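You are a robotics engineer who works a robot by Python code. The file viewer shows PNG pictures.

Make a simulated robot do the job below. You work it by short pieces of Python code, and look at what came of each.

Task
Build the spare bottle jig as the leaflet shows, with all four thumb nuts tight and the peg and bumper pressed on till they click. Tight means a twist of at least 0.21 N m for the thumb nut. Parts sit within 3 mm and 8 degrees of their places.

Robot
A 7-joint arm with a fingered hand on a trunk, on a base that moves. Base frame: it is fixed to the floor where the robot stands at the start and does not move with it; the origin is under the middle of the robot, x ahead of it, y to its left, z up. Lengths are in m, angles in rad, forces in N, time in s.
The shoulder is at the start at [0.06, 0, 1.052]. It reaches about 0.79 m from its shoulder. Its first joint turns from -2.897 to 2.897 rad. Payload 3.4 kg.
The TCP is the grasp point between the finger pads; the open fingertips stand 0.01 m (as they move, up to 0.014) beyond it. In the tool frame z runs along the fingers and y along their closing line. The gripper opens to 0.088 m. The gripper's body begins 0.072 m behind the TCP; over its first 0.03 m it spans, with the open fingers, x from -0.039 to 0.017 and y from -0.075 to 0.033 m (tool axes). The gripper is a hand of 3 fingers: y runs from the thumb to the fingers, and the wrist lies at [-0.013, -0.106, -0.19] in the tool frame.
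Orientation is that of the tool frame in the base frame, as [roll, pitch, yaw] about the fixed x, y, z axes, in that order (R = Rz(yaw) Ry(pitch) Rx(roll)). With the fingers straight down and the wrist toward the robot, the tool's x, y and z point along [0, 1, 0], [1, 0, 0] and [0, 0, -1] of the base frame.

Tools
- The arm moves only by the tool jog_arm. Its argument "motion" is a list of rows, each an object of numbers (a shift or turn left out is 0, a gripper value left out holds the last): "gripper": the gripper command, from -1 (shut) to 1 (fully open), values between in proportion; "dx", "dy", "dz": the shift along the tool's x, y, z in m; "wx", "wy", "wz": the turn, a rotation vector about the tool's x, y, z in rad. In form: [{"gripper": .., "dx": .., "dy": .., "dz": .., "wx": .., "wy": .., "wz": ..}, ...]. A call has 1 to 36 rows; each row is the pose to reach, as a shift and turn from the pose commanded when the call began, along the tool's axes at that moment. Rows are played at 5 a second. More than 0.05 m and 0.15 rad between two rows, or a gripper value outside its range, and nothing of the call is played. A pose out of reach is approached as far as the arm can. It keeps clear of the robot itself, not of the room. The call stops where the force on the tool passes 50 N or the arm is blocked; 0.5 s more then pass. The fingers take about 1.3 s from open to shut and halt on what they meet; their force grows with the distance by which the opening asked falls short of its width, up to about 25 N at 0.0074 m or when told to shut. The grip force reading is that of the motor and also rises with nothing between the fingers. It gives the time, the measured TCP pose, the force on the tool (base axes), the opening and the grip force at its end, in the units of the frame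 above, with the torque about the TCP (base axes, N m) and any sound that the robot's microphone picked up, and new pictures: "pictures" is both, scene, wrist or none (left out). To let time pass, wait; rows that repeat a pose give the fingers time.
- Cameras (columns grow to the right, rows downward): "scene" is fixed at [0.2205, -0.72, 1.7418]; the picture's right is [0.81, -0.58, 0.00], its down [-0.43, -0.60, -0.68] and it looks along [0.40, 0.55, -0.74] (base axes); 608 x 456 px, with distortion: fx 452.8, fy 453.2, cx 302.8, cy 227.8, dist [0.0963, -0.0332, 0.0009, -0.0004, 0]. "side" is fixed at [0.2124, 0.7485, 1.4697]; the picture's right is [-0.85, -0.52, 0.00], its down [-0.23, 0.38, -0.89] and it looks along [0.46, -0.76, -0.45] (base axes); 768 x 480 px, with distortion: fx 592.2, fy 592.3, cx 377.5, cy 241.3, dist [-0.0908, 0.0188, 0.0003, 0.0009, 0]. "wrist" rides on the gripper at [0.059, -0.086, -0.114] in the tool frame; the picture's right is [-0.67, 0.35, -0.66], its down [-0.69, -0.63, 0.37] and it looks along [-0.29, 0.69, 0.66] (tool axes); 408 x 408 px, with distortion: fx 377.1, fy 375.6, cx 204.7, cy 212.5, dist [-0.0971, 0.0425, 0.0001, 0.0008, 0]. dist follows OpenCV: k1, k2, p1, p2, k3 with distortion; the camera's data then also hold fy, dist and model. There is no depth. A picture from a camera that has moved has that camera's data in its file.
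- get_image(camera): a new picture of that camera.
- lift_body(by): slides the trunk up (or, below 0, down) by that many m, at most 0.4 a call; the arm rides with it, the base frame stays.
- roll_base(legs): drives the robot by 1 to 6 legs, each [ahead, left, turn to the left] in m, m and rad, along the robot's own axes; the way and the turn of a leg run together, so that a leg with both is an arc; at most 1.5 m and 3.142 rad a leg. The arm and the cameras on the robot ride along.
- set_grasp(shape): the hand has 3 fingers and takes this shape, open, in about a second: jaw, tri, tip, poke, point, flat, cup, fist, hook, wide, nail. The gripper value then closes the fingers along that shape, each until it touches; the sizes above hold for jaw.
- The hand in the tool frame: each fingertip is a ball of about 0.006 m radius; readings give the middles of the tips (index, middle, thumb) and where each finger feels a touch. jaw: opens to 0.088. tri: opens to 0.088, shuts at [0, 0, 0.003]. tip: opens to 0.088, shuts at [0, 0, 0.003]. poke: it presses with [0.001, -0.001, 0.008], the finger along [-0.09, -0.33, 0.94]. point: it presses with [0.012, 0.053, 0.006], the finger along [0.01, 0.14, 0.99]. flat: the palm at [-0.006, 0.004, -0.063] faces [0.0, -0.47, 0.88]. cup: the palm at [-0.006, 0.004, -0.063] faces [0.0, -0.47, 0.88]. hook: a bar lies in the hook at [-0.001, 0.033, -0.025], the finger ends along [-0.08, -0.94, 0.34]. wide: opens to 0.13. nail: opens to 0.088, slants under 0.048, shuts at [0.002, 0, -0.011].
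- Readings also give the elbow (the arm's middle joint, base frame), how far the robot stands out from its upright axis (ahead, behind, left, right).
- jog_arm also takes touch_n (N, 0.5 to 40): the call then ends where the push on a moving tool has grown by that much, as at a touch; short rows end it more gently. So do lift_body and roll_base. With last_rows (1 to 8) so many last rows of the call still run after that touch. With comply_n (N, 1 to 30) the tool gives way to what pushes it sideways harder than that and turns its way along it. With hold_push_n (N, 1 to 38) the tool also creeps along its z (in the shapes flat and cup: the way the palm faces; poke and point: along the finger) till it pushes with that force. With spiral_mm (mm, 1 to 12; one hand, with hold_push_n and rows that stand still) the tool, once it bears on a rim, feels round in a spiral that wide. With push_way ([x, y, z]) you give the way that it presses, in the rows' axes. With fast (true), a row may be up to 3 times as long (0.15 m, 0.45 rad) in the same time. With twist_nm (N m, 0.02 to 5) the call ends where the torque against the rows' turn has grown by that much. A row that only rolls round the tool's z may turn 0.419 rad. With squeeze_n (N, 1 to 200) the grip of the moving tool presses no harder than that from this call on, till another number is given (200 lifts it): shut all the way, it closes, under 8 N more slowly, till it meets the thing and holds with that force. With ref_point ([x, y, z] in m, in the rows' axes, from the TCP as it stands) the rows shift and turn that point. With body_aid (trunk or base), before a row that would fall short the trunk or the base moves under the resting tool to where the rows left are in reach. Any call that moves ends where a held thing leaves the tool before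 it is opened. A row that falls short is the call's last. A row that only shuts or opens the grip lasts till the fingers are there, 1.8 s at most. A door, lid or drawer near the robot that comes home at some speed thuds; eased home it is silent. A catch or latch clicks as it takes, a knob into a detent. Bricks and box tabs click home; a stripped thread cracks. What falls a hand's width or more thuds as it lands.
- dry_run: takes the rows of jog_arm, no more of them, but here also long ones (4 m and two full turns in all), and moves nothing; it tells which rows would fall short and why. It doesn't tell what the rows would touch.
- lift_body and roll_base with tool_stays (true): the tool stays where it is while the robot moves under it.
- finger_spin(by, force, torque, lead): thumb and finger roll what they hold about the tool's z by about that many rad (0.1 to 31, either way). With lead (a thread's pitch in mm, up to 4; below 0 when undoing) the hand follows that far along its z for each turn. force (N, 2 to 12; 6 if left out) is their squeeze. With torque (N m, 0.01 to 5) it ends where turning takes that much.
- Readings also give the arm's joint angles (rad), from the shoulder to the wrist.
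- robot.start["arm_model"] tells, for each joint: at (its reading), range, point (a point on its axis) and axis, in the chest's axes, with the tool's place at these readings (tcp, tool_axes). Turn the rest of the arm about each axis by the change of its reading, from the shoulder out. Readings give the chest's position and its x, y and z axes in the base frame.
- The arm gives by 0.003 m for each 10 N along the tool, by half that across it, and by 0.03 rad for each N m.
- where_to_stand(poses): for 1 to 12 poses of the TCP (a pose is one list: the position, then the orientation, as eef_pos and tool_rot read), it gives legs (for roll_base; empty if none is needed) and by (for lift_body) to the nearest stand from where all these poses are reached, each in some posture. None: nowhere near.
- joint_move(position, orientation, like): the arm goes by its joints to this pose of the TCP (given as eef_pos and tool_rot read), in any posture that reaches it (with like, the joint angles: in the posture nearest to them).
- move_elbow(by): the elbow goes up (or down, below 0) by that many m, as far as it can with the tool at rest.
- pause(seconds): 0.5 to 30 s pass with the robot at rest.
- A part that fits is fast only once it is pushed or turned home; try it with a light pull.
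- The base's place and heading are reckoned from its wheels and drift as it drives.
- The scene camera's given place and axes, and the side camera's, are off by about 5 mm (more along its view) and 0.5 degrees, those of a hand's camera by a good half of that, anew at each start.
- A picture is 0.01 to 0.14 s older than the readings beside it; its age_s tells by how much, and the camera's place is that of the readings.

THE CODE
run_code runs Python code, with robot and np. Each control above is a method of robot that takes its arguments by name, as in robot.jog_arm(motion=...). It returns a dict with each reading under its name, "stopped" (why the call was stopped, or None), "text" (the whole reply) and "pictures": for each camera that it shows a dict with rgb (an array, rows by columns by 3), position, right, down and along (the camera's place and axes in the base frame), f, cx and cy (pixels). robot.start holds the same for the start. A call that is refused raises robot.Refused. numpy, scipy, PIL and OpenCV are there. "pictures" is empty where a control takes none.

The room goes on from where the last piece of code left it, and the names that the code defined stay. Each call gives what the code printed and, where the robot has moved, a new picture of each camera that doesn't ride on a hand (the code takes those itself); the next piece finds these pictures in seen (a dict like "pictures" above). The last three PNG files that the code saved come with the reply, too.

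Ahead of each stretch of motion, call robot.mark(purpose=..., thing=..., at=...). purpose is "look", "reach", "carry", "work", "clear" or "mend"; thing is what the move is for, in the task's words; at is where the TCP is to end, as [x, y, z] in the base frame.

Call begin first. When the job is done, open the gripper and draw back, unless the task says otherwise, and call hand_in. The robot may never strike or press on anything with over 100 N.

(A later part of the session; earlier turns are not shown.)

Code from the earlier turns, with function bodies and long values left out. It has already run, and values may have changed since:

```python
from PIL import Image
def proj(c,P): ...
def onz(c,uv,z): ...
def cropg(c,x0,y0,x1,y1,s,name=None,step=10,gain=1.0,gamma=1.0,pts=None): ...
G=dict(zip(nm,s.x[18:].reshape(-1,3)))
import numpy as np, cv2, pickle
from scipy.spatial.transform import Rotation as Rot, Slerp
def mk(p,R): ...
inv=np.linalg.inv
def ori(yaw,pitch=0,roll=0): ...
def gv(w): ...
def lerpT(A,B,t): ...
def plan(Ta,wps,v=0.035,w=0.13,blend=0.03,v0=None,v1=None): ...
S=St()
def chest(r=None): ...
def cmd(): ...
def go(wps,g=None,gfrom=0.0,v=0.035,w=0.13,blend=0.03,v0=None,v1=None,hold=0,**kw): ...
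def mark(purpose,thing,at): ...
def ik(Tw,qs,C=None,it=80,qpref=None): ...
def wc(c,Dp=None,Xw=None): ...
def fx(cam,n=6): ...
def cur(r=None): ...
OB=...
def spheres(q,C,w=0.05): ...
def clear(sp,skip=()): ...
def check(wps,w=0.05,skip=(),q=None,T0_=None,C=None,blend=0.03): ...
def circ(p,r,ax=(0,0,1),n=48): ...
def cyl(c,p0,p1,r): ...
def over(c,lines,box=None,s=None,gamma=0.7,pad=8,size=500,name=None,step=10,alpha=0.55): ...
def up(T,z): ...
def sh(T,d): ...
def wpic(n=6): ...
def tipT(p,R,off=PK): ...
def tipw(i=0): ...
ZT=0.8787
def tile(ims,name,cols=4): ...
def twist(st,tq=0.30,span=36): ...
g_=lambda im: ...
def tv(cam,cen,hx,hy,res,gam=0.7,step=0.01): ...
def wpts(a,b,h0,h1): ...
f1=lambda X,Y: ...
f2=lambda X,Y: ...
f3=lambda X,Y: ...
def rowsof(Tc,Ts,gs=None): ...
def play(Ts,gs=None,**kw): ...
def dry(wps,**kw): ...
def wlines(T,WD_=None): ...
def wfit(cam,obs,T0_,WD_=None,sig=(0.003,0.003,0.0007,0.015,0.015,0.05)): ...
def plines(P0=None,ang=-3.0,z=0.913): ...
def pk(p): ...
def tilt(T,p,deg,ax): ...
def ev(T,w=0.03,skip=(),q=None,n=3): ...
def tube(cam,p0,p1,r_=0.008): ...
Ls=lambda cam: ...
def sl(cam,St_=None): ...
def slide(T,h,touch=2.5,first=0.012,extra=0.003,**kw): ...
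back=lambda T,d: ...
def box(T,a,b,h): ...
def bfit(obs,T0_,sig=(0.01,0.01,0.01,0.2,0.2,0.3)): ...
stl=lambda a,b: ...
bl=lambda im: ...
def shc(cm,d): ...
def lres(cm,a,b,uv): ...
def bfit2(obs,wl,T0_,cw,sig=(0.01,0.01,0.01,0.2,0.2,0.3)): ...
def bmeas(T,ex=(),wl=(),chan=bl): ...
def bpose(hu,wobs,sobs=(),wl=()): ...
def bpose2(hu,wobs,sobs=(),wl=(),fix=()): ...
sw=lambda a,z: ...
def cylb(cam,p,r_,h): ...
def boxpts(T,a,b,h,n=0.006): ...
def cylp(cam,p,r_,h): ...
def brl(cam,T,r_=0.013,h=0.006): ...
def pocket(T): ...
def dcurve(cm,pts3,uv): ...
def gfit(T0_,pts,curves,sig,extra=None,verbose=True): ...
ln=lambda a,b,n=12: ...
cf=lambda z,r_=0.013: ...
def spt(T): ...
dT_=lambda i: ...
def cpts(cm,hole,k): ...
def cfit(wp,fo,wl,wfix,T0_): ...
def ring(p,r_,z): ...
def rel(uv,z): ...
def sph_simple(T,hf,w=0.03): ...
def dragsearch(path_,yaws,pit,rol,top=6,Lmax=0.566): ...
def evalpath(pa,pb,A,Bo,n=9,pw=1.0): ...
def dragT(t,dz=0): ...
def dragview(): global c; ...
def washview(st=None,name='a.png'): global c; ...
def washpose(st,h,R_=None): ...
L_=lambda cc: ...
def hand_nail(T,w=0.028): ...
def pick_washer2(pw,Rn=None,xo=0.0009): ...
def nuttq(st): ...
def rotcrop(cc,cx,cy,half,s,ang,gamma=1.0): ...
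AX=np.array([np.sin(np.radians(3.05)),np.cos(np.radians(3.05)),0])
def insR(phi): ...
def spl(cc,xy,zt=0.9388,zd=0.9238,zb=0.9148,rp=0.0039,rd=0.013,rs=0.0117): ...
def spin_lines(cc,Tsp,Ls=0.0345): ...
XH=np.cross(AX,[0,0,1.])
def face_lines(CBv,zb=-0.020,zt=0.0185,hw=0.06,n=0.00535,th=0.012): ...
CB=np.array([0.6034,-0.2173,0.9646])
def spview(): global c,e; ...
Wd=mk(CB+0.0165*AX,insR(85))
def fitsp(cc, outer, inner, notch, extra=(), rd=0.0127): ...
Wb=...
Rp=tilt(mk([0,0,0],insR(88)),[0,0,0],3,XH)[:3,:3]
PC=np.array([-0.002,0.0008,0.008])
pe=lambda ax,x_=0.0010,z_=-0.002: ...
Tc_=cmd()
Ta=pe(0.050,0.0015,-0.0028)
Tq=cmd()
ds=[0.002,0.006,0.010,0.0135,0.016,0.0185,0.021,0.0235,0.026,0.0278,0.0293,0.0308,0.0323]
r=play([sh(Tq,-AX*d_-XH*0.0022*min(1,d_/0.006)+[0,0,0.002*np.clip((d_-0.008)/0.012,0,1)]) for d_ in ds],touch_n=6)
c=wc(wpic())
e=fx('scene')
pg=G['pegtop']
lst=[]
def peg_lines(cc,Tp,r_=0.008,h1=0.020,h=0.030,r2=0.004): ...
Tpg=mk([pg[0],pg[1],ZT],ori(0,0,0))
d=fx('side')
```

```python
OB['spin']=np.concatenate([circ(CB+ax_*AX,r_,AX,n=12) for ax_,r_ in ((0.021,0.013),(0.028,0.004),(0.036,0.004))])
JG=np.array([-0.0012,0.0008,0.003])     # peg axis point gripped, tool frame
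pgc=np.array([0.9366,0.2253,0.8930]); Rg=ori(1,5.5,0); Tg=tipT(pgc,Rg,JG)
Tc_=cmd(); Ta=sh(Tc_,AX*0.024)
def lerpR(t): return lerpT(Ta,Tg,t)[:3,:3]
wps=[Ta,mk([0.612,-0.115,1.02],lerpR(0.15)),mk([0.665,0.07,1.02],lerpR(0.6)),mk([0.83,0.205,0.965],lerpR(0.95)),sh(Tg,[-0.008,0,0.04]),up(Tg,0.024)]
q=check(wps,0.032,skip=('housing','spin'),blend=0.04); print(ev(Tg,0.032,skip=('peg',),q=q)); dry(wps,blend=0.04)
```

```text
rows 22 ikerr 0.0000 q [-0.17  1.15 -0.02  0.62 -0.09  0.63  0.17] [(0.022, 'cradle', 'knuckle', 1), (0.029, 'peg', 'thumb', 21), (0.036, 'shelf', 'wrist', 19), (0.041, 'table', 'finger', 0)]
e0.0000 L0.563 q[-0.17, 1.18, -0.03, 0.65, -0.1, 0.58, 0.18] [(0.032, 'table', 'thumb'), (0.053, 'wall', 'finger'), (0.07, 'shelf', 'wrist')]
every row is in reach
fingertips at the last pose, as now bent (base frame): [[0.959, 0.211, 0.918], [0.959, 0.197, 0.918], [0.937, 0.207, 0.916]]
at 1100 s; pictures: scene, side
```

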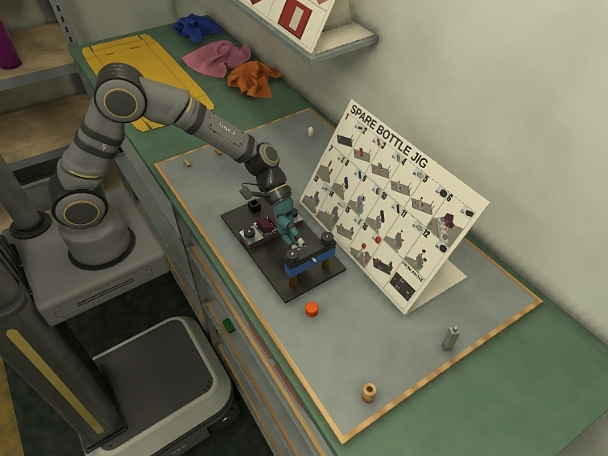

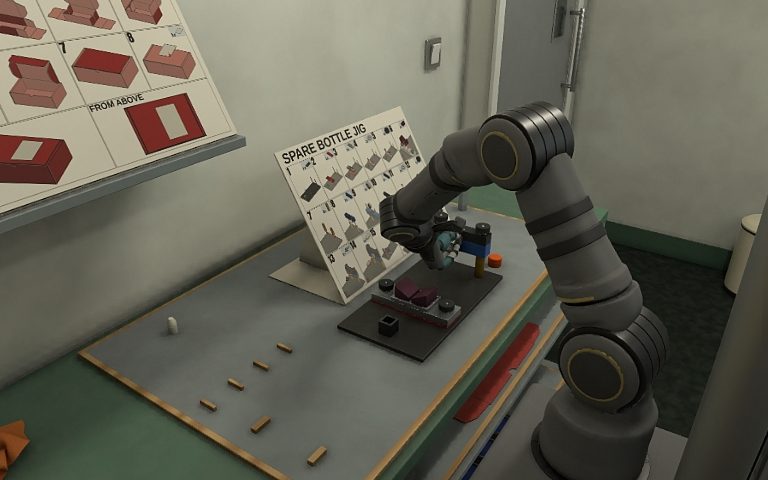

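```python
mark('clear','spindle',Ta)
Ts=[sh(Tc_,AX*d_) for d_ in (0.003,0.008,0.015,0.024)]
r=play(Ts,[None,gv(0.022),gv(0.022),gv(0.022)])
cs_=wc(wpic()); over(cs_,spin_lines(cs_,Wd)[:8]+face_lines(CB,-0.024,0.018)[1:2],size=None,s=6,box=[80,240,210,370],alpha=0.3,gamma=0.6,name='b.png')
mark('reach','peg',Tg)
r=go(wps[1:],g=gv(0.034),v=0.035,v0=0.012,v1=0.004,blend=0.04)
c=wc(wpic()); d=fx('side'); e=fx('scene')
def peg_lines(cc,Tp,r_=0.0078,h1=0.022,h=0.030,r2=0.004):
    P=lambda z_:(Tp@[0,0,-z_,1])[:3]; a=P(1)-P(0); n_=np.cross(a,P(0.02)-cc['position']); n_/=np.linalg.norm(n_)
    return cyl(cc,P(0),P(h1),r_)+[circ(P(h),r2,a),circ(P(0.017),r_,a),np.array([P(h1)+n_*r_,P(h)+n_*r2]),np.array([P(h1)-n_*r_,P(h)-n_*r2])]
tile([over(c,peg_lines(c,Tpg),size=800,pad=14,alpha=0.35,gamma=0.9),over(d,peg_lines(d,Tpg)+[circ(tipw(i),0.006,d['along']) for i in range(3)],size=600,pad=6,alpha=0.35,gamma=0.9)],'a.png')
```

```text
t1101.5 p [ 0.6044 -0.1654  0.9652] yaw53.7 z [-0.056 -0.997 -0.051] F [0.6, 0.8, -0.9] M [0.0, -0.02, 0.02] w 0.0218 gf 0.0 q [0.11, 0.46, -0.21, 1.9, -1.09, 0.86, -1.03] stop: - {}
   meas-cmd mm [ 0.8 -0.7 -0.1] deg 0.11 spread 0.9
pic 181
t1107.6 p [0.9355 0.2276 0.9207] yaw1.4 z [ 0.096 -0.002 -0.995] F [-0.5, 0.2, 0.3] M [0.03, 0.0, -0.02] w 0.0325 gf 0.0 q [-0.17, 1.15, -0.03, 0.62, -0.09, 0.63, 0.16] stop: - {}
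   meas-cmd mm [0.  1.1 0.8] deg 0.45 spread 0.5
pic 182
at 1108 s; pictures: scene, side, b.png, a.png
```

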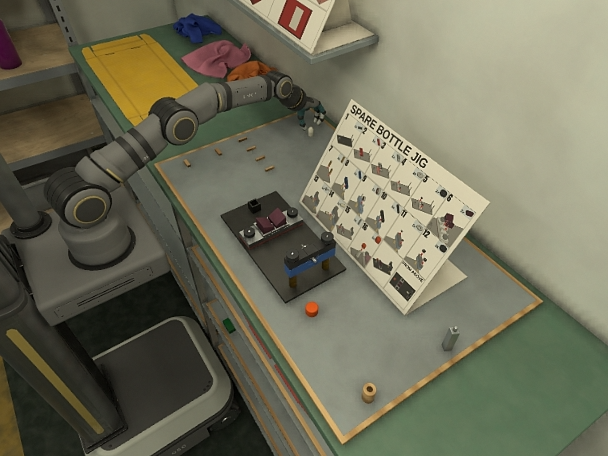

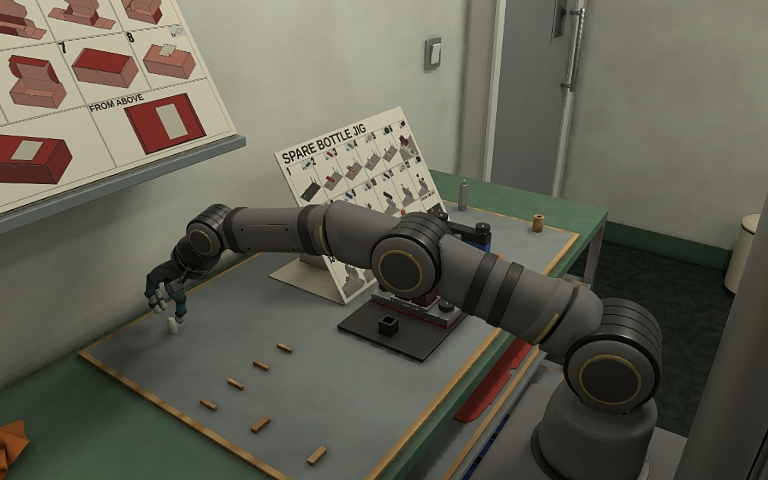

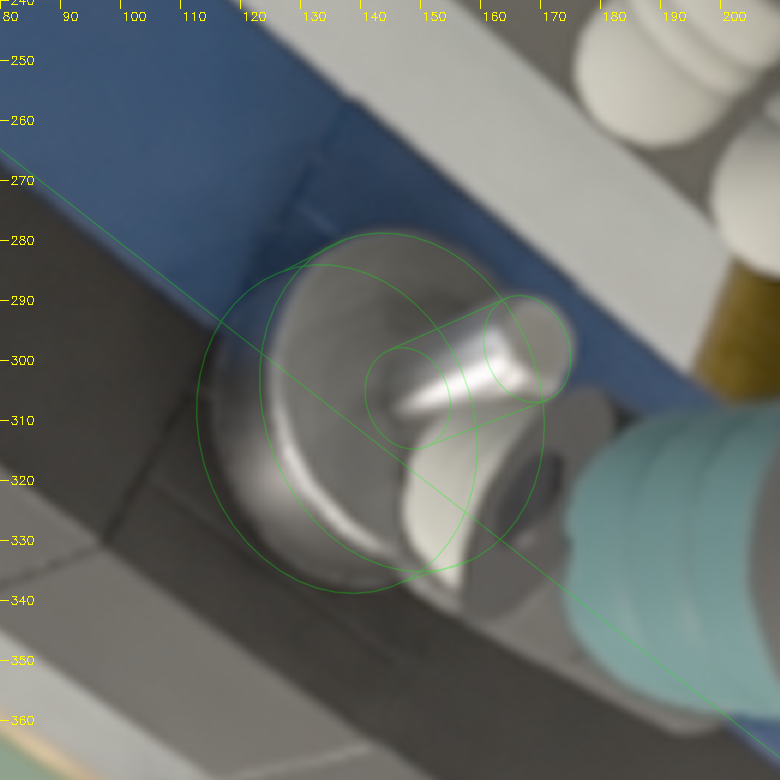

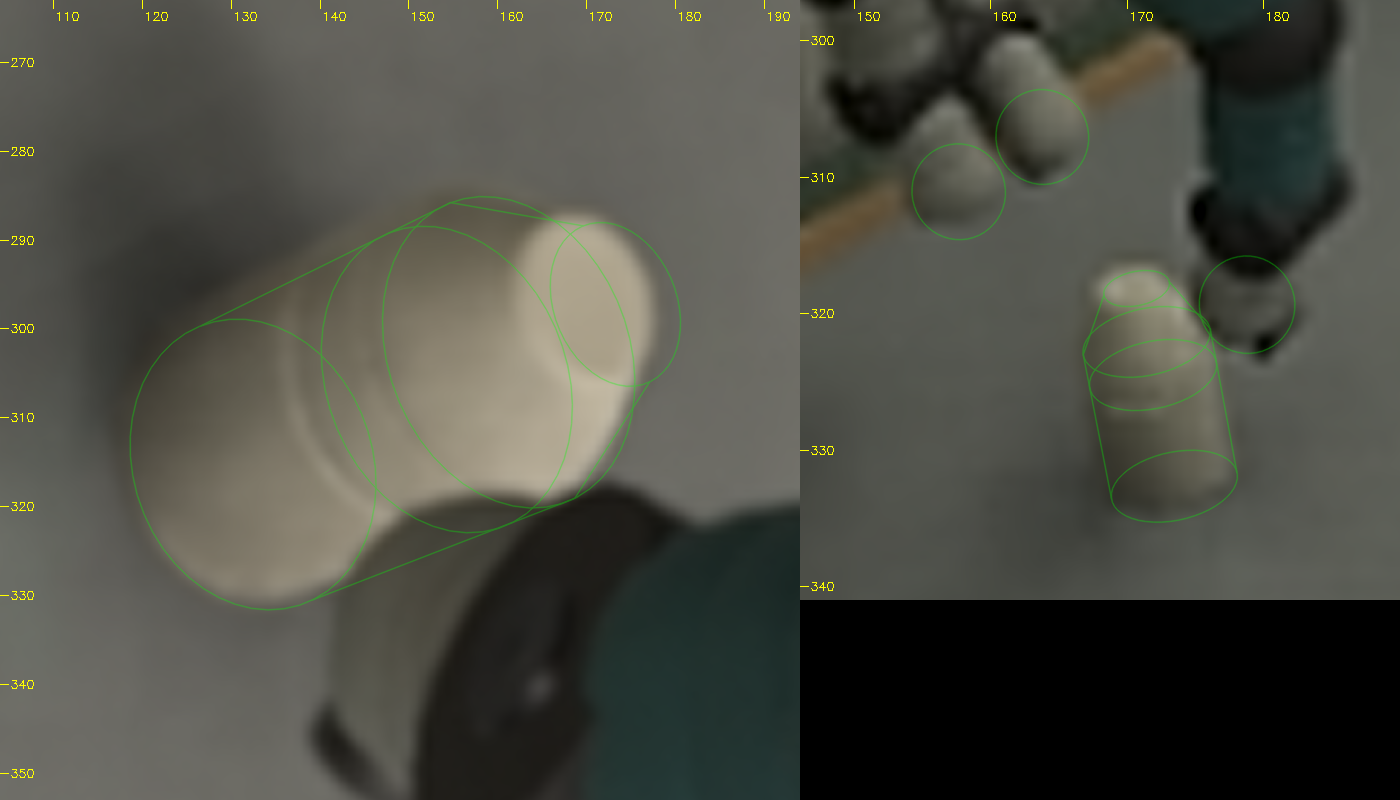

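```python
import inspect
print(cur().round(4)); print(S.r['fingertips'], S.r['opening'] if 'opening' in S.r else None, list(S.r.keys()))
print(Tpg.round(4))
cs=fx('side'); csc=fx('scene'); c=wpic(); cw=wc(c)
Image.fromarray(cs['rgb'].astype(np.uint8)).save('a.png')
Image.fromarray(cv2.resize(c['rgb'].astype(np.uint8),None,fx=2,fy=2,interpolation=cv2.INTER_CUBIC)).save('b.png')
tile([over(cw,peg_lines(cw,Tpg),pad=30),over(cs,peg_lines(cs,Tpg),pad=20),over(csc,peg_lines(csc,Tpg),pad=14)],'c.png') if False else None
```

```text
[[-0.024   0.9951  0.0961  0.9355]
 [ 0.9997  0.0243 -0.0022  0.2276]
 [-0.0045  0.096  -0.9954  0.9207]
 [ 0.      0.      0.      1.    ]]
[[0.0046, 0.0228, 0.0036], [-0.0094, 0.023, 0.0034], [0.0003, -0.0233, 0.0026]] None ['stopped', 'text', 'time_s', 'eef_pos', 'tool_rot', 'wrist_force', 'wrist_torque', 'grip_width', 'gripper_force', 'shape', 'fingertips', 'joint angles', 'elbow', "joints allow a turn about the tool's z of", 'trunk travel left (down, up)', 'robot x, y, heading', 'stands out', 'chest position', 'chest axes', 'pictures']
[[ 0.      1.      0.      0.9362]
 [ 1.      0.      0.      0.2256]
 [ 0.      0.     -1.      0.8787]
 [ 0.      0.      0.      1.    ]]
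pic 183
at 1108 s; pictures: a.png, b.png
```

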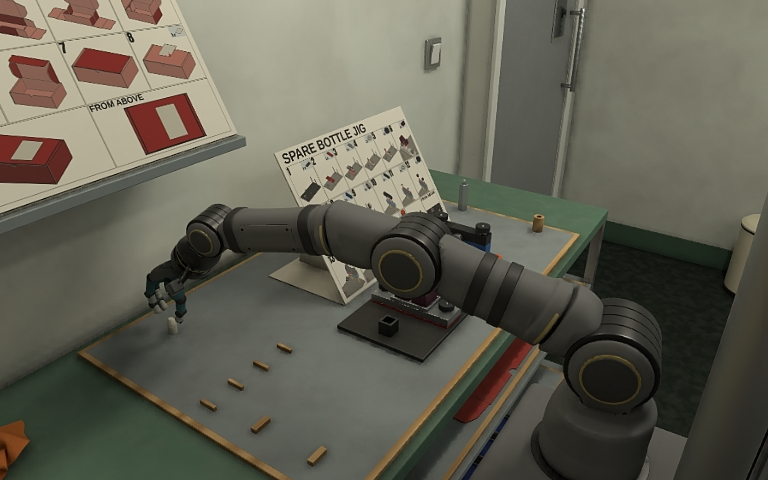

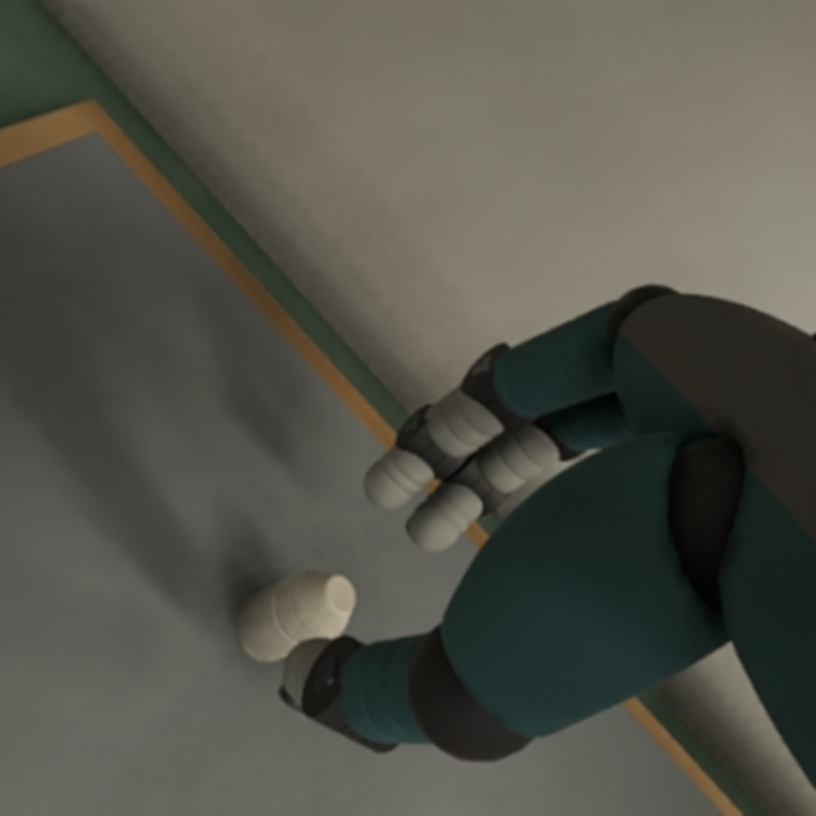

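```python
tile([over(cw,peg_lines(cw,Tpg),pad=12),over(cs,peg_lines(cs,Tpg),pad=8),over(csc,peg_lines(csc,Tpg),pad=8)],'c.png',3)
print(onz(cw,[169.8,296.7],0.8787+0.030), cw['position'])
print(onz(cw,[169.8,296.7],0.8787+0.032))
```

```text
[0.9351 0.2271 0.9087] [0.8407 0.285  1.0262]
[0.9335 0.2281 0.9107]
at 1108 s; pictures: c.png
```

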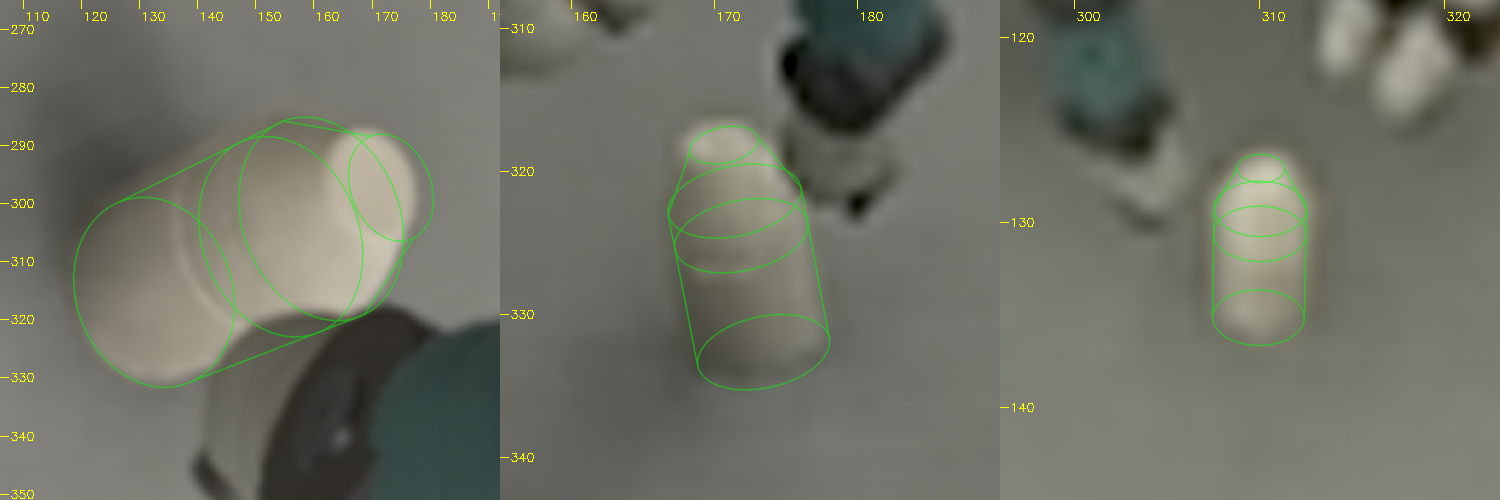

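```python
pgc=np.array([0.9362,0.2261,0.8932]); Tg=tipT(pgc,Rg,JG)
mark('reach','peg',Tg)
r=go([Tg],v=0.012,blend=0.005,v1=0.004,hold=1)
c=wpic(); cw=wc(c)
tile([over(cw,peg_lines(cw,Tpg),pad=50)],'c.png',3)
print(r['text'][:600])
```

```text
t1108.7 p [0.9352 0.2289 0.8968] yaw1.4 z [ 0.095 -0.003 -0.995] F [-0.2, 0.6, 0.5] M [0.0, -0.03, -0.02] w 0.0325 gf 0.0 q [-0.18, 1.18, -0.04, 0.65, -0.09, 0.58, 0.17] stop: - {}
   meas-cmd mm [0.2 1.6 0.7] deg 0.50 spread 0.5
pic 184
time_s: 1108.7
eef_pos: [0.9481, 0.2077, 0.8972]
tool_rot: [3.044, 0.005, 1.567]
wrist_force: [-0.2, 0.6, 0.5]
wrist_torque: [0.0, -0.03, -0.02]
grip_width: 0.0325
gripper_force: 0.0
shape: jaw
fingertips: [[0.0046, 0.0228, 0.0036], [-0.0094, 0.023, 0.0034], [0.0003, -0.0233, 0.0026]]
joint angles: [-0.175, 1.175, -0.035, 0.654, -0.091, 0.578, 0.171]
elbow: [0.5175, 0.1665, 1.122]
joints allow a turn about the tool's z of: [0.349, -0.349]
trunk travel left (down, up): [-0.526, 0.064]
robot x, y, heading: [0.2078, 0.1415, -0.061]
stands out: [0.789, 0.267, 0.276, 0.268]
chest position: [0.2043,
at 1109 s; pictures: scene, side, c.png
```

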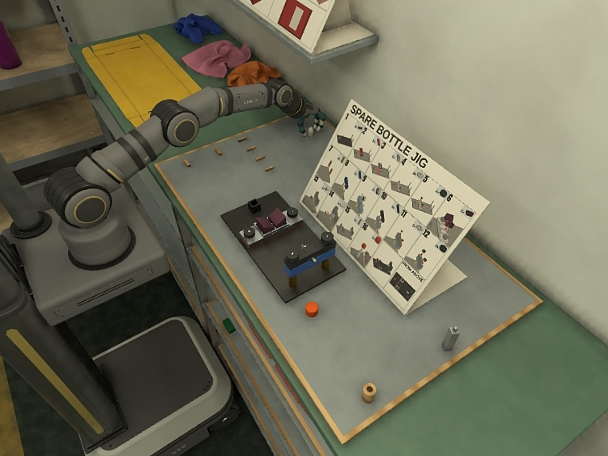

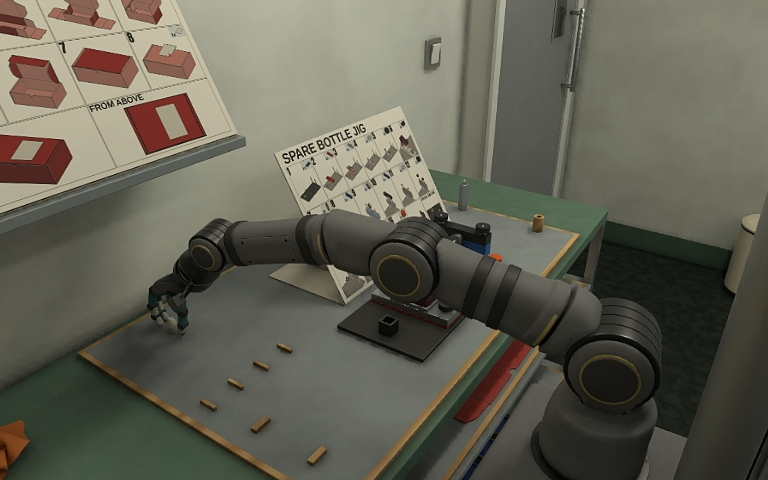

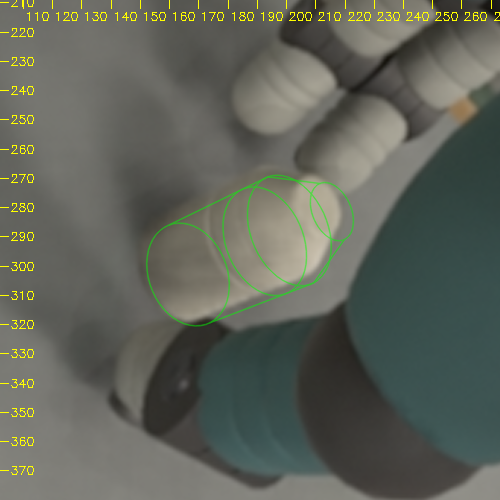

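```python
mark('reach','peg',Tg)
r=play([cmd()],[-1],squeeze_n=12)
print(r['fingertips'], r['text'][-500:])
c=wpic(); cw=wc(c)
tile([over(cw,peg_lines(cw,Tpg),pad=30)],'c.png',3)
```

```text
t1110.8 p [0.9355 0.2278 0.8971] yaw1.4 z [ 0.095 -0.003 -0.995] F [-0.9, -1.0, 0.2] M [-0.01, 0.0, -0.02] w 0.0067 gf 8.3 q [-0.17, 1.18, -0.04, 0.65, -0.09, 0.58, 0.17] stop: - {'mean force': [-0.18, -0.09, 0.2], 'touch': [[0.0014, 0.0073, 0.0021], [-0.0059, 0.0067, 0.0018], [0.0, -0.007, 0.002]]}
   meas-cmd mm [0.4 0.5 1. ] deg 0.45 spread 0.6
[[0.0055, 0.0096, 0.003], [-0.0078, 0.0102, 0.0023], [0.0, -0.0112, 0.0032]] ch: [[0.0014, 0.0073, 0.0021], [-0.0059, 0.0067, 0.0018], [0.0, -0.007, 0.002]]
joint angles: [-0.173, 1.175, -0.035, 0.654, -0.091, 0.578, 0.171]
elbow: [0.5175, 0.1665, 1.122]
joints allow a turn about the tool's z of: [0.349, -0.349]
trunk travel left (down, up): [-0.526, 0.064]
robot x, y, heading: [0.2078, 0.1415, -0.061]
stands out: [0.779, 0.267, 0.276, 0.268]
chest position: [0.2043, 0.1441, 1.053]
chest axes: [[0.9981, -0.0622, -0.0003], [0.0622, 0.9981, -0.0007], [0.0003, 0.0007, 1.0]]
pic 185
at 1111 s; pictures: scene, side, c.png
```

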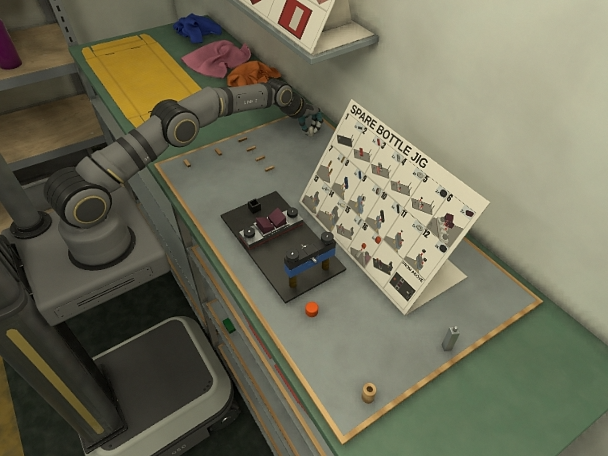

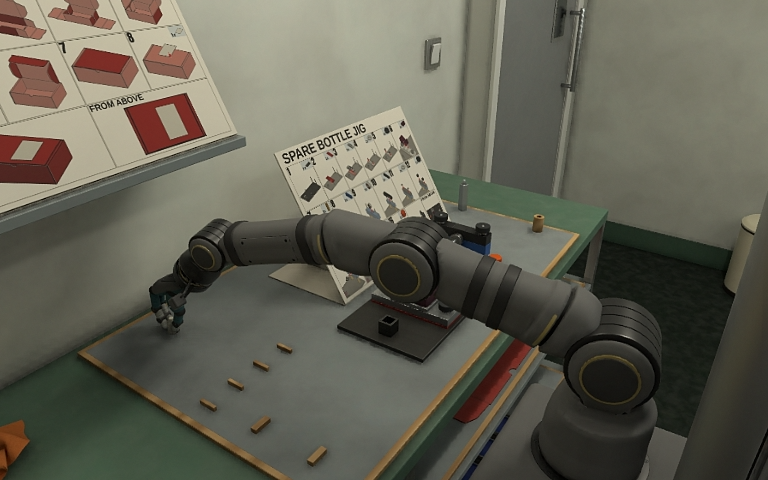

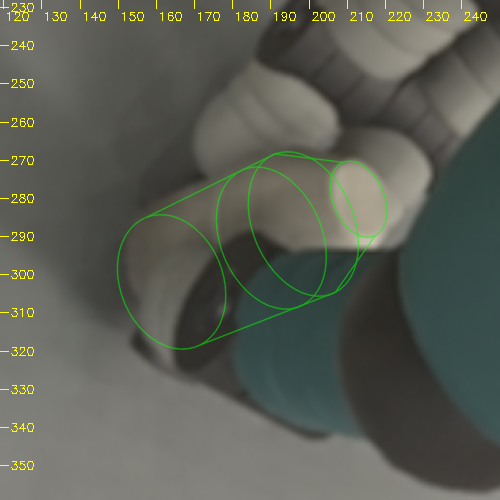

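```python
Tpt=inv(cur())@Tpg; print(Tpt.round(4))
def align(a,b):
    v=np.cross(a,b); s=np.linalg.norm(v); 
    return np.eye(3) if s<1e-9 else Rot.from_rotvec(v/s*np.arctan2(s,a@b)).as_matrix()
def pegT(axd,phi=87,Tpt_=None,off=(0,0)):
    Tp=Tpt if Tpt_ is None else Tpt_
    R=insR(phi); R=align(R@Tp[:3,2],-AX)@R
    p=CB+AX*axd+XH*off[0]+np.array([0,0,off[1]])
    return mk(p-R@Tp[:3,3],R)
for phi in (70,78,85,90):
    print(phi)
    q_=None
    for axd in (0.05,0.021):
        print('  ',ev(pegT(axd,phi),w=0.008,q=np.array(QI) if 'QI' in globals() else None,n=4))
print([k for k in S.log[-1].keys()])
for l in S.log[-14:]: print(l['time_s'],np.round(l['joint angles'],2),l['eef_pos'])
```

```text
[[ 0.9997 -0.0232  0.0054 -0.0022]
 [ 0.0236  0.9952 -0.095  -0.001 ]
 [-0.0032  0.0951  0.9955  0.0184]
 [ 0.      0.      0.      1.    ]]
70
   e0.0000 L0.348 q[-0.06, 0.33, -0.38, 2.09, -1.3, 0.63, -0.61] [(0.01, 'cradle', 'knuckle'), (0.05, 'table', 'finger'), (0.051, 'spin', 'thumb'), (0.053, 's2', 'knuckle')]
   e0.0000 L0.357 q[0.0, 0.36, -0.4, 2.06, -1.31, 0.56, -0.64] [(0.025, 'spin', 'thumb'), (0.032, 'cradle', 'palm'), (0.043, 'housing', 'thumb'), (0.05, 'table', 'finger')]
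78
   e0.0000 L0.365 q[0.02, 0.36, -0.28, 2.02, -1.16, 0.72, -0.84] [(0.009, 'cradle', 'knuckle'), (0.05, 'table', 'finger'), (0.051, 'spin', 'thumb'), (0.054, 's2', 'knuckle')]
   e0.0000 L0.373 q[0.09, 0.39, -0.29, 1.98, -1.17, 0.67, -0.88] [(0.025, 'spin', 'thumb'), (0.032, 'cradle', 'palm'), (0.043, 'housing', 'thumb'), (0.05, 'table', 'finger')]
85
   e0.0000 L0.380 q[0.08, 0.4, -0.21, 1.95, -1.07, 0.82, -1.0] [(0.009, 'cradle', 'knuckle'), (0.049, 'table', 'finger'), (0.051, 'spin', 'thumb'), (0.055, 's2', 'knuckle')]
   e0.0000 L0.388 q[0.14, 0.42, -0.23, 1.91, -1.08, 0.77, -1.05] [(0.025, 'spin', 'thumb'), (0.032, 'cradle', 'palm'), (0.043, 'housing', 'thumb'), (0.049, 'table', 'finger')]
90
   e0.0000 L0.390 q[0.11, 0.43, -0.17, 1.9, -1.03, 0.89, -1.1] [(0.009, 'cradle', 'knuckle'), (0.05, 'table', 'finger'), (0.051, 'spin', 'thumb'), (0.055, 's2', 'knuckle')]
   e0.0000 L0.398 q[0.17, 0.45, -0.19, 1.86, -1.04, 0.84, -1.15] [(0.025, 'spin', 'thumb'), (0.032, 'cradle', 'palm'), (0.043, 'housing', 'thumb'), (0.05, 'table', 'finger')]
['stopped', 'text', 'time_s', 'eef_pos', 'tool_rot', 'wrist_force', 'mean force', 'wrist_torque', 'grip_width', 'gripper_force', 'shape', 'fingertips', 'touch', 'joint angles', 'elbow', "joints allow a turn about the tool's z of", 'trunk travel left (down, up)', 'robot x, y, heading', 'stands out', 'chest position', 'chest axes']
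1078.5 [ 0.1   0.23 -0.17  1.87 -1.05  1.01 -1.19] [0.6043, -0.1677, 1.0677]
1080.9 [ 0.08  0.46 -0.2   1.94 -1.2   0.86 -0.88] [0.6083, -0.1694, 0.9644]
1084.1 [ 0.12  0.47 -0.22  1.92 -1.21  0.82 -0.91] [0.6045, -0.1908, 0.9641]
1087.1 [ 0.15  0.48 -0.24  1.91 -1.22  0.78 -0.92] [0.5984, -0.2075, 0.9608]
1088.8 [ 0.14  0.47 -0.25  1.96 -1.25  0.78 -0.87] [0.5906, -0.202, 0.9544]
1090.3 [ 0.13  0.43 -0.27  2.03 -1.3   0.75 -0.83] [0.5741, -0.2017, 0.9525]
1093.7 [ 0.16  0.39 -0.16  1.91 -0.97  0.81 -1.11] [0.6082, -0.1626, 0.9627]
1095.7 [ 0.18  0.41 -0.17  1.88 -0.97  0.79 -1.14] [0.6086, -0.1752, 0.9654]
1096.7 [ 0.1   0.46 -0.2   1.89 -1.09  0.87 -1.02] [0.6083, -0.1705, 0.9635]
1100.2 [ 0.15  0.48 -0.22  1.86 -1.1   0.82 -1.07] [0.6041, -0.1985, 0.9662]
1101.5 [ 0.11  0.46 -0.21  1.9  -1.09  0.86 -1.03] [0.6059, -0.176, 0.9647]
1107.6 [-0.17  1.15 -0.03  0.62 -0.09  0.63  0.16] [0.9483, 0.2073, 0.9203]
1108.7 [-0.18  1.18 -0.04  0.65 -0.09  0.58  0.17] [0.9481, 0.2077, 0.8972]
1110.8 [-0.17  1.18 -0.04  0.65 -0.09  0.58  0.17] [0.9481, 0.2077, 0.897]
at 1111 s; pictures: none, as the robot has not moved
```

```python
Tp1=pegT(0.046,85)
print(Tp1.round(4))
Rc0=cmd()[:3,:3]
def slerpR(A,B,t): return A@Rot.from_rotvec(t*Rot.from_matrix(A.T@B).as_rotvec()).as_matrix()
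Re=Tp1[:3,:3]
print(np.degrees(np.linalg.norm(Rot.from_matrix(Rc0.T@Re).as_rotvec())))
wp=[sh(cmd(),[-0.004,0,0.022]), mk([0.83,0.205,0.965],slerpR(Rc0,Re,0.1)), mk([0.665,0.07,1.02],slerpR(Rc0,Re,0.6)), mk([0.612,-0.118,1.02],slerpR(Rc0,Re,0.95)), sh(Tp1,[0,0.003,0.025]),Tp1]
check(wp,w=0.008,skip=('peg','table'))
q_=np.array(S.r['joint angles'])
Ts=plan(cmd(),wp,0.035,0.13,0.03,None,None)
for i,T in enumerate(Ts):
    q_,e=ik(T,q_,chest(),30); print(i,T[:3,3].round(3),q_.round(2),[(round(float(a),3),b,c_) for a,b,c_ in clear(spheres(q_,chest(),0.008),('peg',))[:2]])
```

```text
[[-0.995   0.0914 -0.0393  0.6045]
 [ 0.0476  0.0903 -0.9948 -0.1529]
 [-0.0874 -0.9917 -0.0942  0.9651]
 [ 0.      0.      0.      1.    ]]
115.1250026704376
rows 22 ikerr 0.0000 q [ 0.09  0.4  -0.21  1.95 -1.07  0.81 -1.01] [(0.012, 'cradle', 'knuckle', 21), (0.044, 'shelf', 'wrist', 2), (0.047, 'spin', 'thumb', 21), (0.047, 'table', 'thumb', 0)]
0 [0.933 0.227 0.909] [-0.17  1.13 -0.04  0.69 -0.09  0.58  0.18] [(0.047, 'table', 'thumb'), (0.057, 'shelf', 'wrist')]
1 [0.915 0.224 0.925] [-0.18  1.01 -0.03  0.86 -0.1   0.56  0.16] [(0.045, 'shelf', 'wrist'), (0.063, 'table', 'thumb')]
2 [0.886 0.217 0.939] [-0.18  0.85 -0.03  1.07 -0.11  0.54  0.12] [(0.044, 'shelf', 'wrist'), (0.077, 'table', 'finger')]
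3 [0.856 0.211 0.953] [-0.18  0.72 -0.03  1.23 -0.13  0.54  0.08] [(0.051, 'shelf', 'wrist'), (0.09, 'table', 'finger')]
4 [0.827 0.2   0.965] [-0.16  0.62 -0.02  1.34 -0.14  0.59  0.02] [(0.061, 'shelf', 'wrist'), (0.101, 'table', 'finger')]
5 [0.804 0.184 0.974] [-0.14  0.56  0.    1.38 -0.16  0.68 -0.08] [(0.067, 'shelf', 'wrist'), (0.107, 'table', 'finger')]
6 [0.783 0.167 0.981] [-0.12  0.52  0.01  1.41 -0.19  0.76 -0.18] [(0.072, 'shelf', 'wrist'), (0.11, 'table', 'finger')]
7 [0.763 0.15  0.987] [-0.1   0.48  0.02  1.44 -0.22  0.84 -0.27] [(0.078, 'shelf', 'flange'), (0.109, 'rests', 'finger')]
8 [0.743 0.134 0.994] [-0.1   0.44  0.02  1.47 -0.25  0.91 -0.35] [(0.084, 'shelf', 'flange'), (0.108, 'rests', 'finger')]
9 [0.722 0.117 1.001] [-0.09  0.4   0.01  1.51 -0.29  0.97 -0.43] [(0.093, 'shelf', 'flange'), (0.112, 'rests', 'finger')]
10 [0.702 0.1   1.008] [-0.09  0.36  0.01  1.55 -0.34  1.03 -0.51] [(0.104, 'shelf', 'flange'), (0.117, 'rests', 'finger')]
11 [0.682 0.083 1.014] [-0.09  0.31  0.01  1.61 -0.39  1.07 -0.59] [(0.117, 'shelf', 'wrist'), (0.125, 'table', 'finger')]
12 [0.665 0.061 1.019] [-0.08  0.28 -0.    1.66 -0.45  1.1  -0.67] [(0.114, 'sock', 'finger'), (0.125, 'leaf', 'finger')]
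13 [0.654 0.031 1.02 ] [-0.06  0.27 -0.02  1.69 -0.51  1.11 -0.77] [(0.099, 'sock', 'finger'), (0.113, 'cradle', 'finger')]
14 [ 0.645 -0.001  1.02 ] [-0.03  0.27 -0.05  1.73 -0.57  1.1  -0.87] [(0.087, 'cradle', 'finger'), (0.089, 'sock', 'finger')]
15 [ 0.636 -0.033  1.02 ] [-0.01  0.26 -0.07  1.77 -0.65  1.08 -0.95] [(0.066, 'cradle', 'finger'), (0.083, 's2', 'finger')]
16 [ 0.627 -0.065  1.02 ] [ 0.02  0.26 -0.1   1.81 -0.73  1.04 -1.03] [(0.056, 'cradle', 'finger'), (0.072, 's2', 'finger')]
17 [ 0.618 -0.097  1.02 ] [ 0.05  0.26 -0.13  1.85 -0.83  1.   -1.09] [(0.052, 'cradle', 'finger'), (0.071, 'prop', 'finger')]
18 [ 0.61  -0.128  1.01 ] [ 0.07  0.29 -0.17  1.9  -0.93  0.93 -1.11] [(0.046, 'cradle', 'finger'), (0.073, 'prop', 'knuckle')]
19 [ 0.606 -0.146  0.992] [ 0.08  0.33 -0.2   1.93 -1.02  0.87 -1.08] [(0.03, 'cradle', 'knuckle'), (0.054, 'spin', 'finger')]
20 [ 0.604 -0.152  0.975] [ 0.09  0.38 -0.21  1.94 -1.06  0.83 -1.04] [(0.018, 'cradle', 'knuckle'), (0.049, 'spin', 'finger')]
21 [ 0.604 -0.153  0.965] [ 0.09  0.4  -0.21  1.95 -1.07  0.81 -1.01] [(0.012, 'cradle', 'knuckle'), (0.047, 'spin', 'thumb')]
at 1111 s; pictures: none, as the robot has not moved
```

```python
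mark('carry','peg',Tp1)
r=go(wp,v=0.032,v0=0.008,v1=0.006,hold=1)
print(r['fingertips'],r.get('touch'))
c=wpic(); cw=wc(c); cs=fx('side'); csc=fx('scene')
Tpw=cur()@Tpt
L=lambda cc: peg_lines(cc,Tpw)+spin_lines(cc,Wd)
tile([over(cw,L(cw),pad=20),over(cs,L(cs),pad=8),over(csc,L(csc),pad=8)],'c.png',3)
Image.fromarray(cv2.resize(c['rgb'].astype(np.uint8),None,fx=2,fy=2,interpolation=cv2.INTER_CUBIC)).save('b.png')
```

```text
t1116.2 p [ 0.606  -0.1527  0.9661] yaw42.7 z [-0.034 -0.995 -0.092] F [-0.6, 0.4, 0.1] M [0.01, -0.02, 0.03] w 0.0067 gf 11.6 q [0.08, 0.4, -0.22, 1.94, -1.08, 0.81, -1.01] stop: - {'touch': [[0.004, 0.0057, 0.0028], [-0.0065, 0.0076, 0.003], [0.0, -0.0064, 0.0024]]}
   meas-cmd mm [1.5 0.2 1. ] deg 0.41 spread 0.8
[[0.0064, 0.0095, 0.003], [-0.0078, 0.0102, 0.0023], [0.0007, -0.0081, 0.0024]] [[0.004, 0.0057, 0.0028], [-0.0065, 0.0076, 0.003], [0.0, -0.0064, 0.0024]]
pic 186
at 1116 s; pictures: scene, side, c.png, b.png
```

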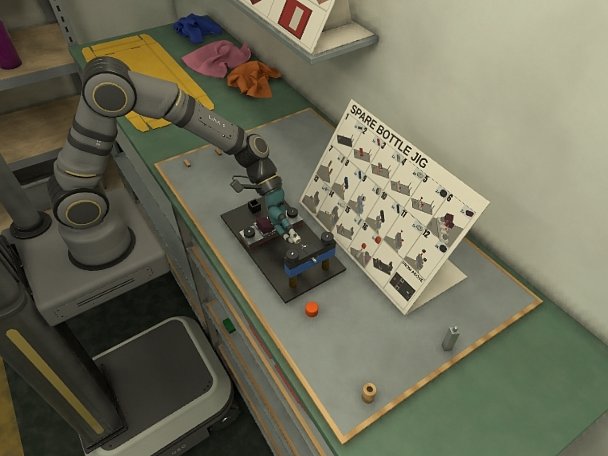

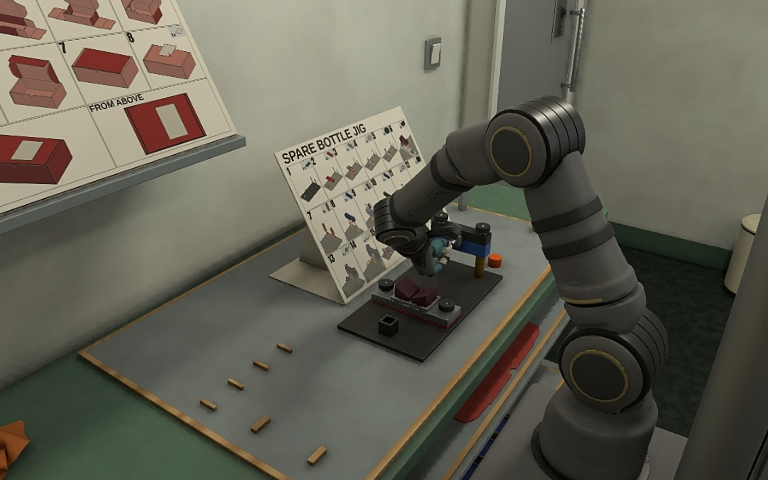

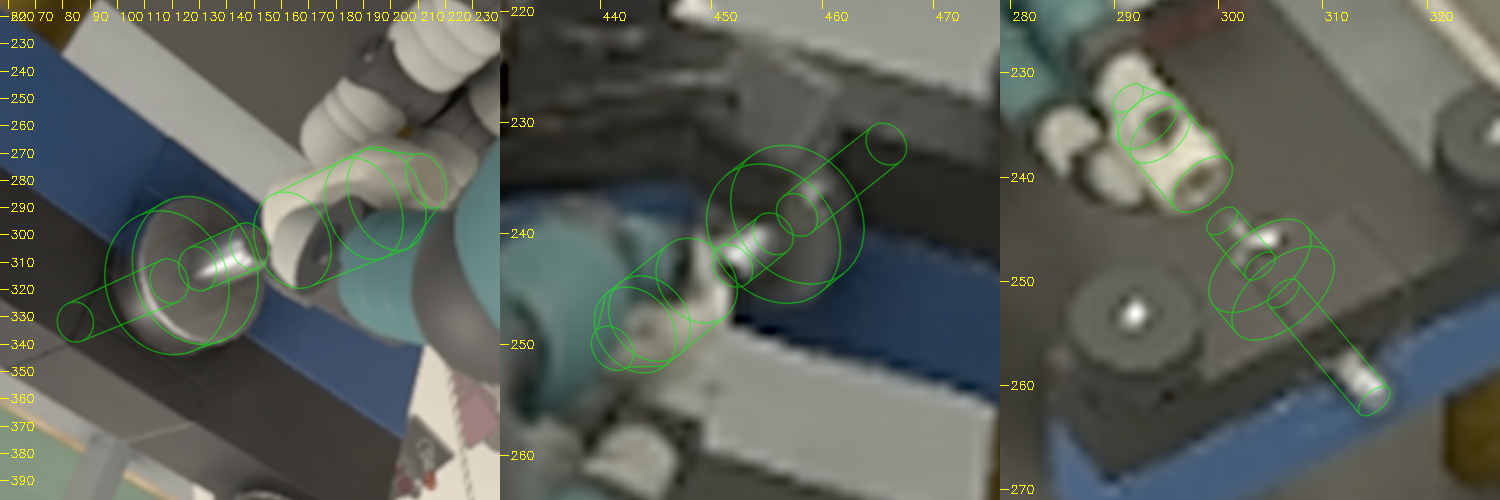

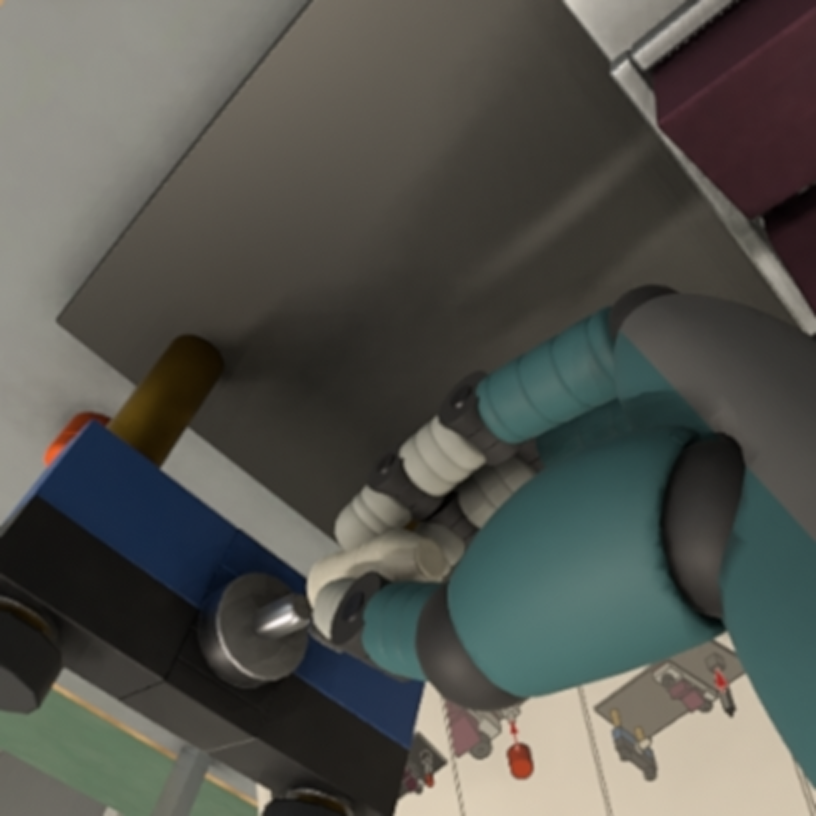

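```python
c=wpic(12); cw=wc(c); cs=fx('side',12); csc=fx('scene',12)
Wd2=sh(Wd,AX*0.002)
L=lambda cc: peg_lines(cc,Tpw)+spin_lines(cc,Wd2)
box=[90,255,230,355]
tile([cropg(cw,*box,10,None,step=10,gamma=0.6)],'a.png',1)
tile([over(cw,L(cw),box=box,s=10,gamma=0.6)],'b.png',1)
tile([cropg(csc,280,225,320,265,18,None,step=5,gamma=0.7),over(csc,L(csc),box=[280,225,320,265],s=18,step=5),cropg(cs,435,225,475,265,18,None,step=5,gamma=0.7),over(cs,L(cs),box=[435,225,475,265],s=18,step=5)],'c.png',2)
```

```text
pic 187
at 1116 s; pictures: a.png, b.png, c.png
```

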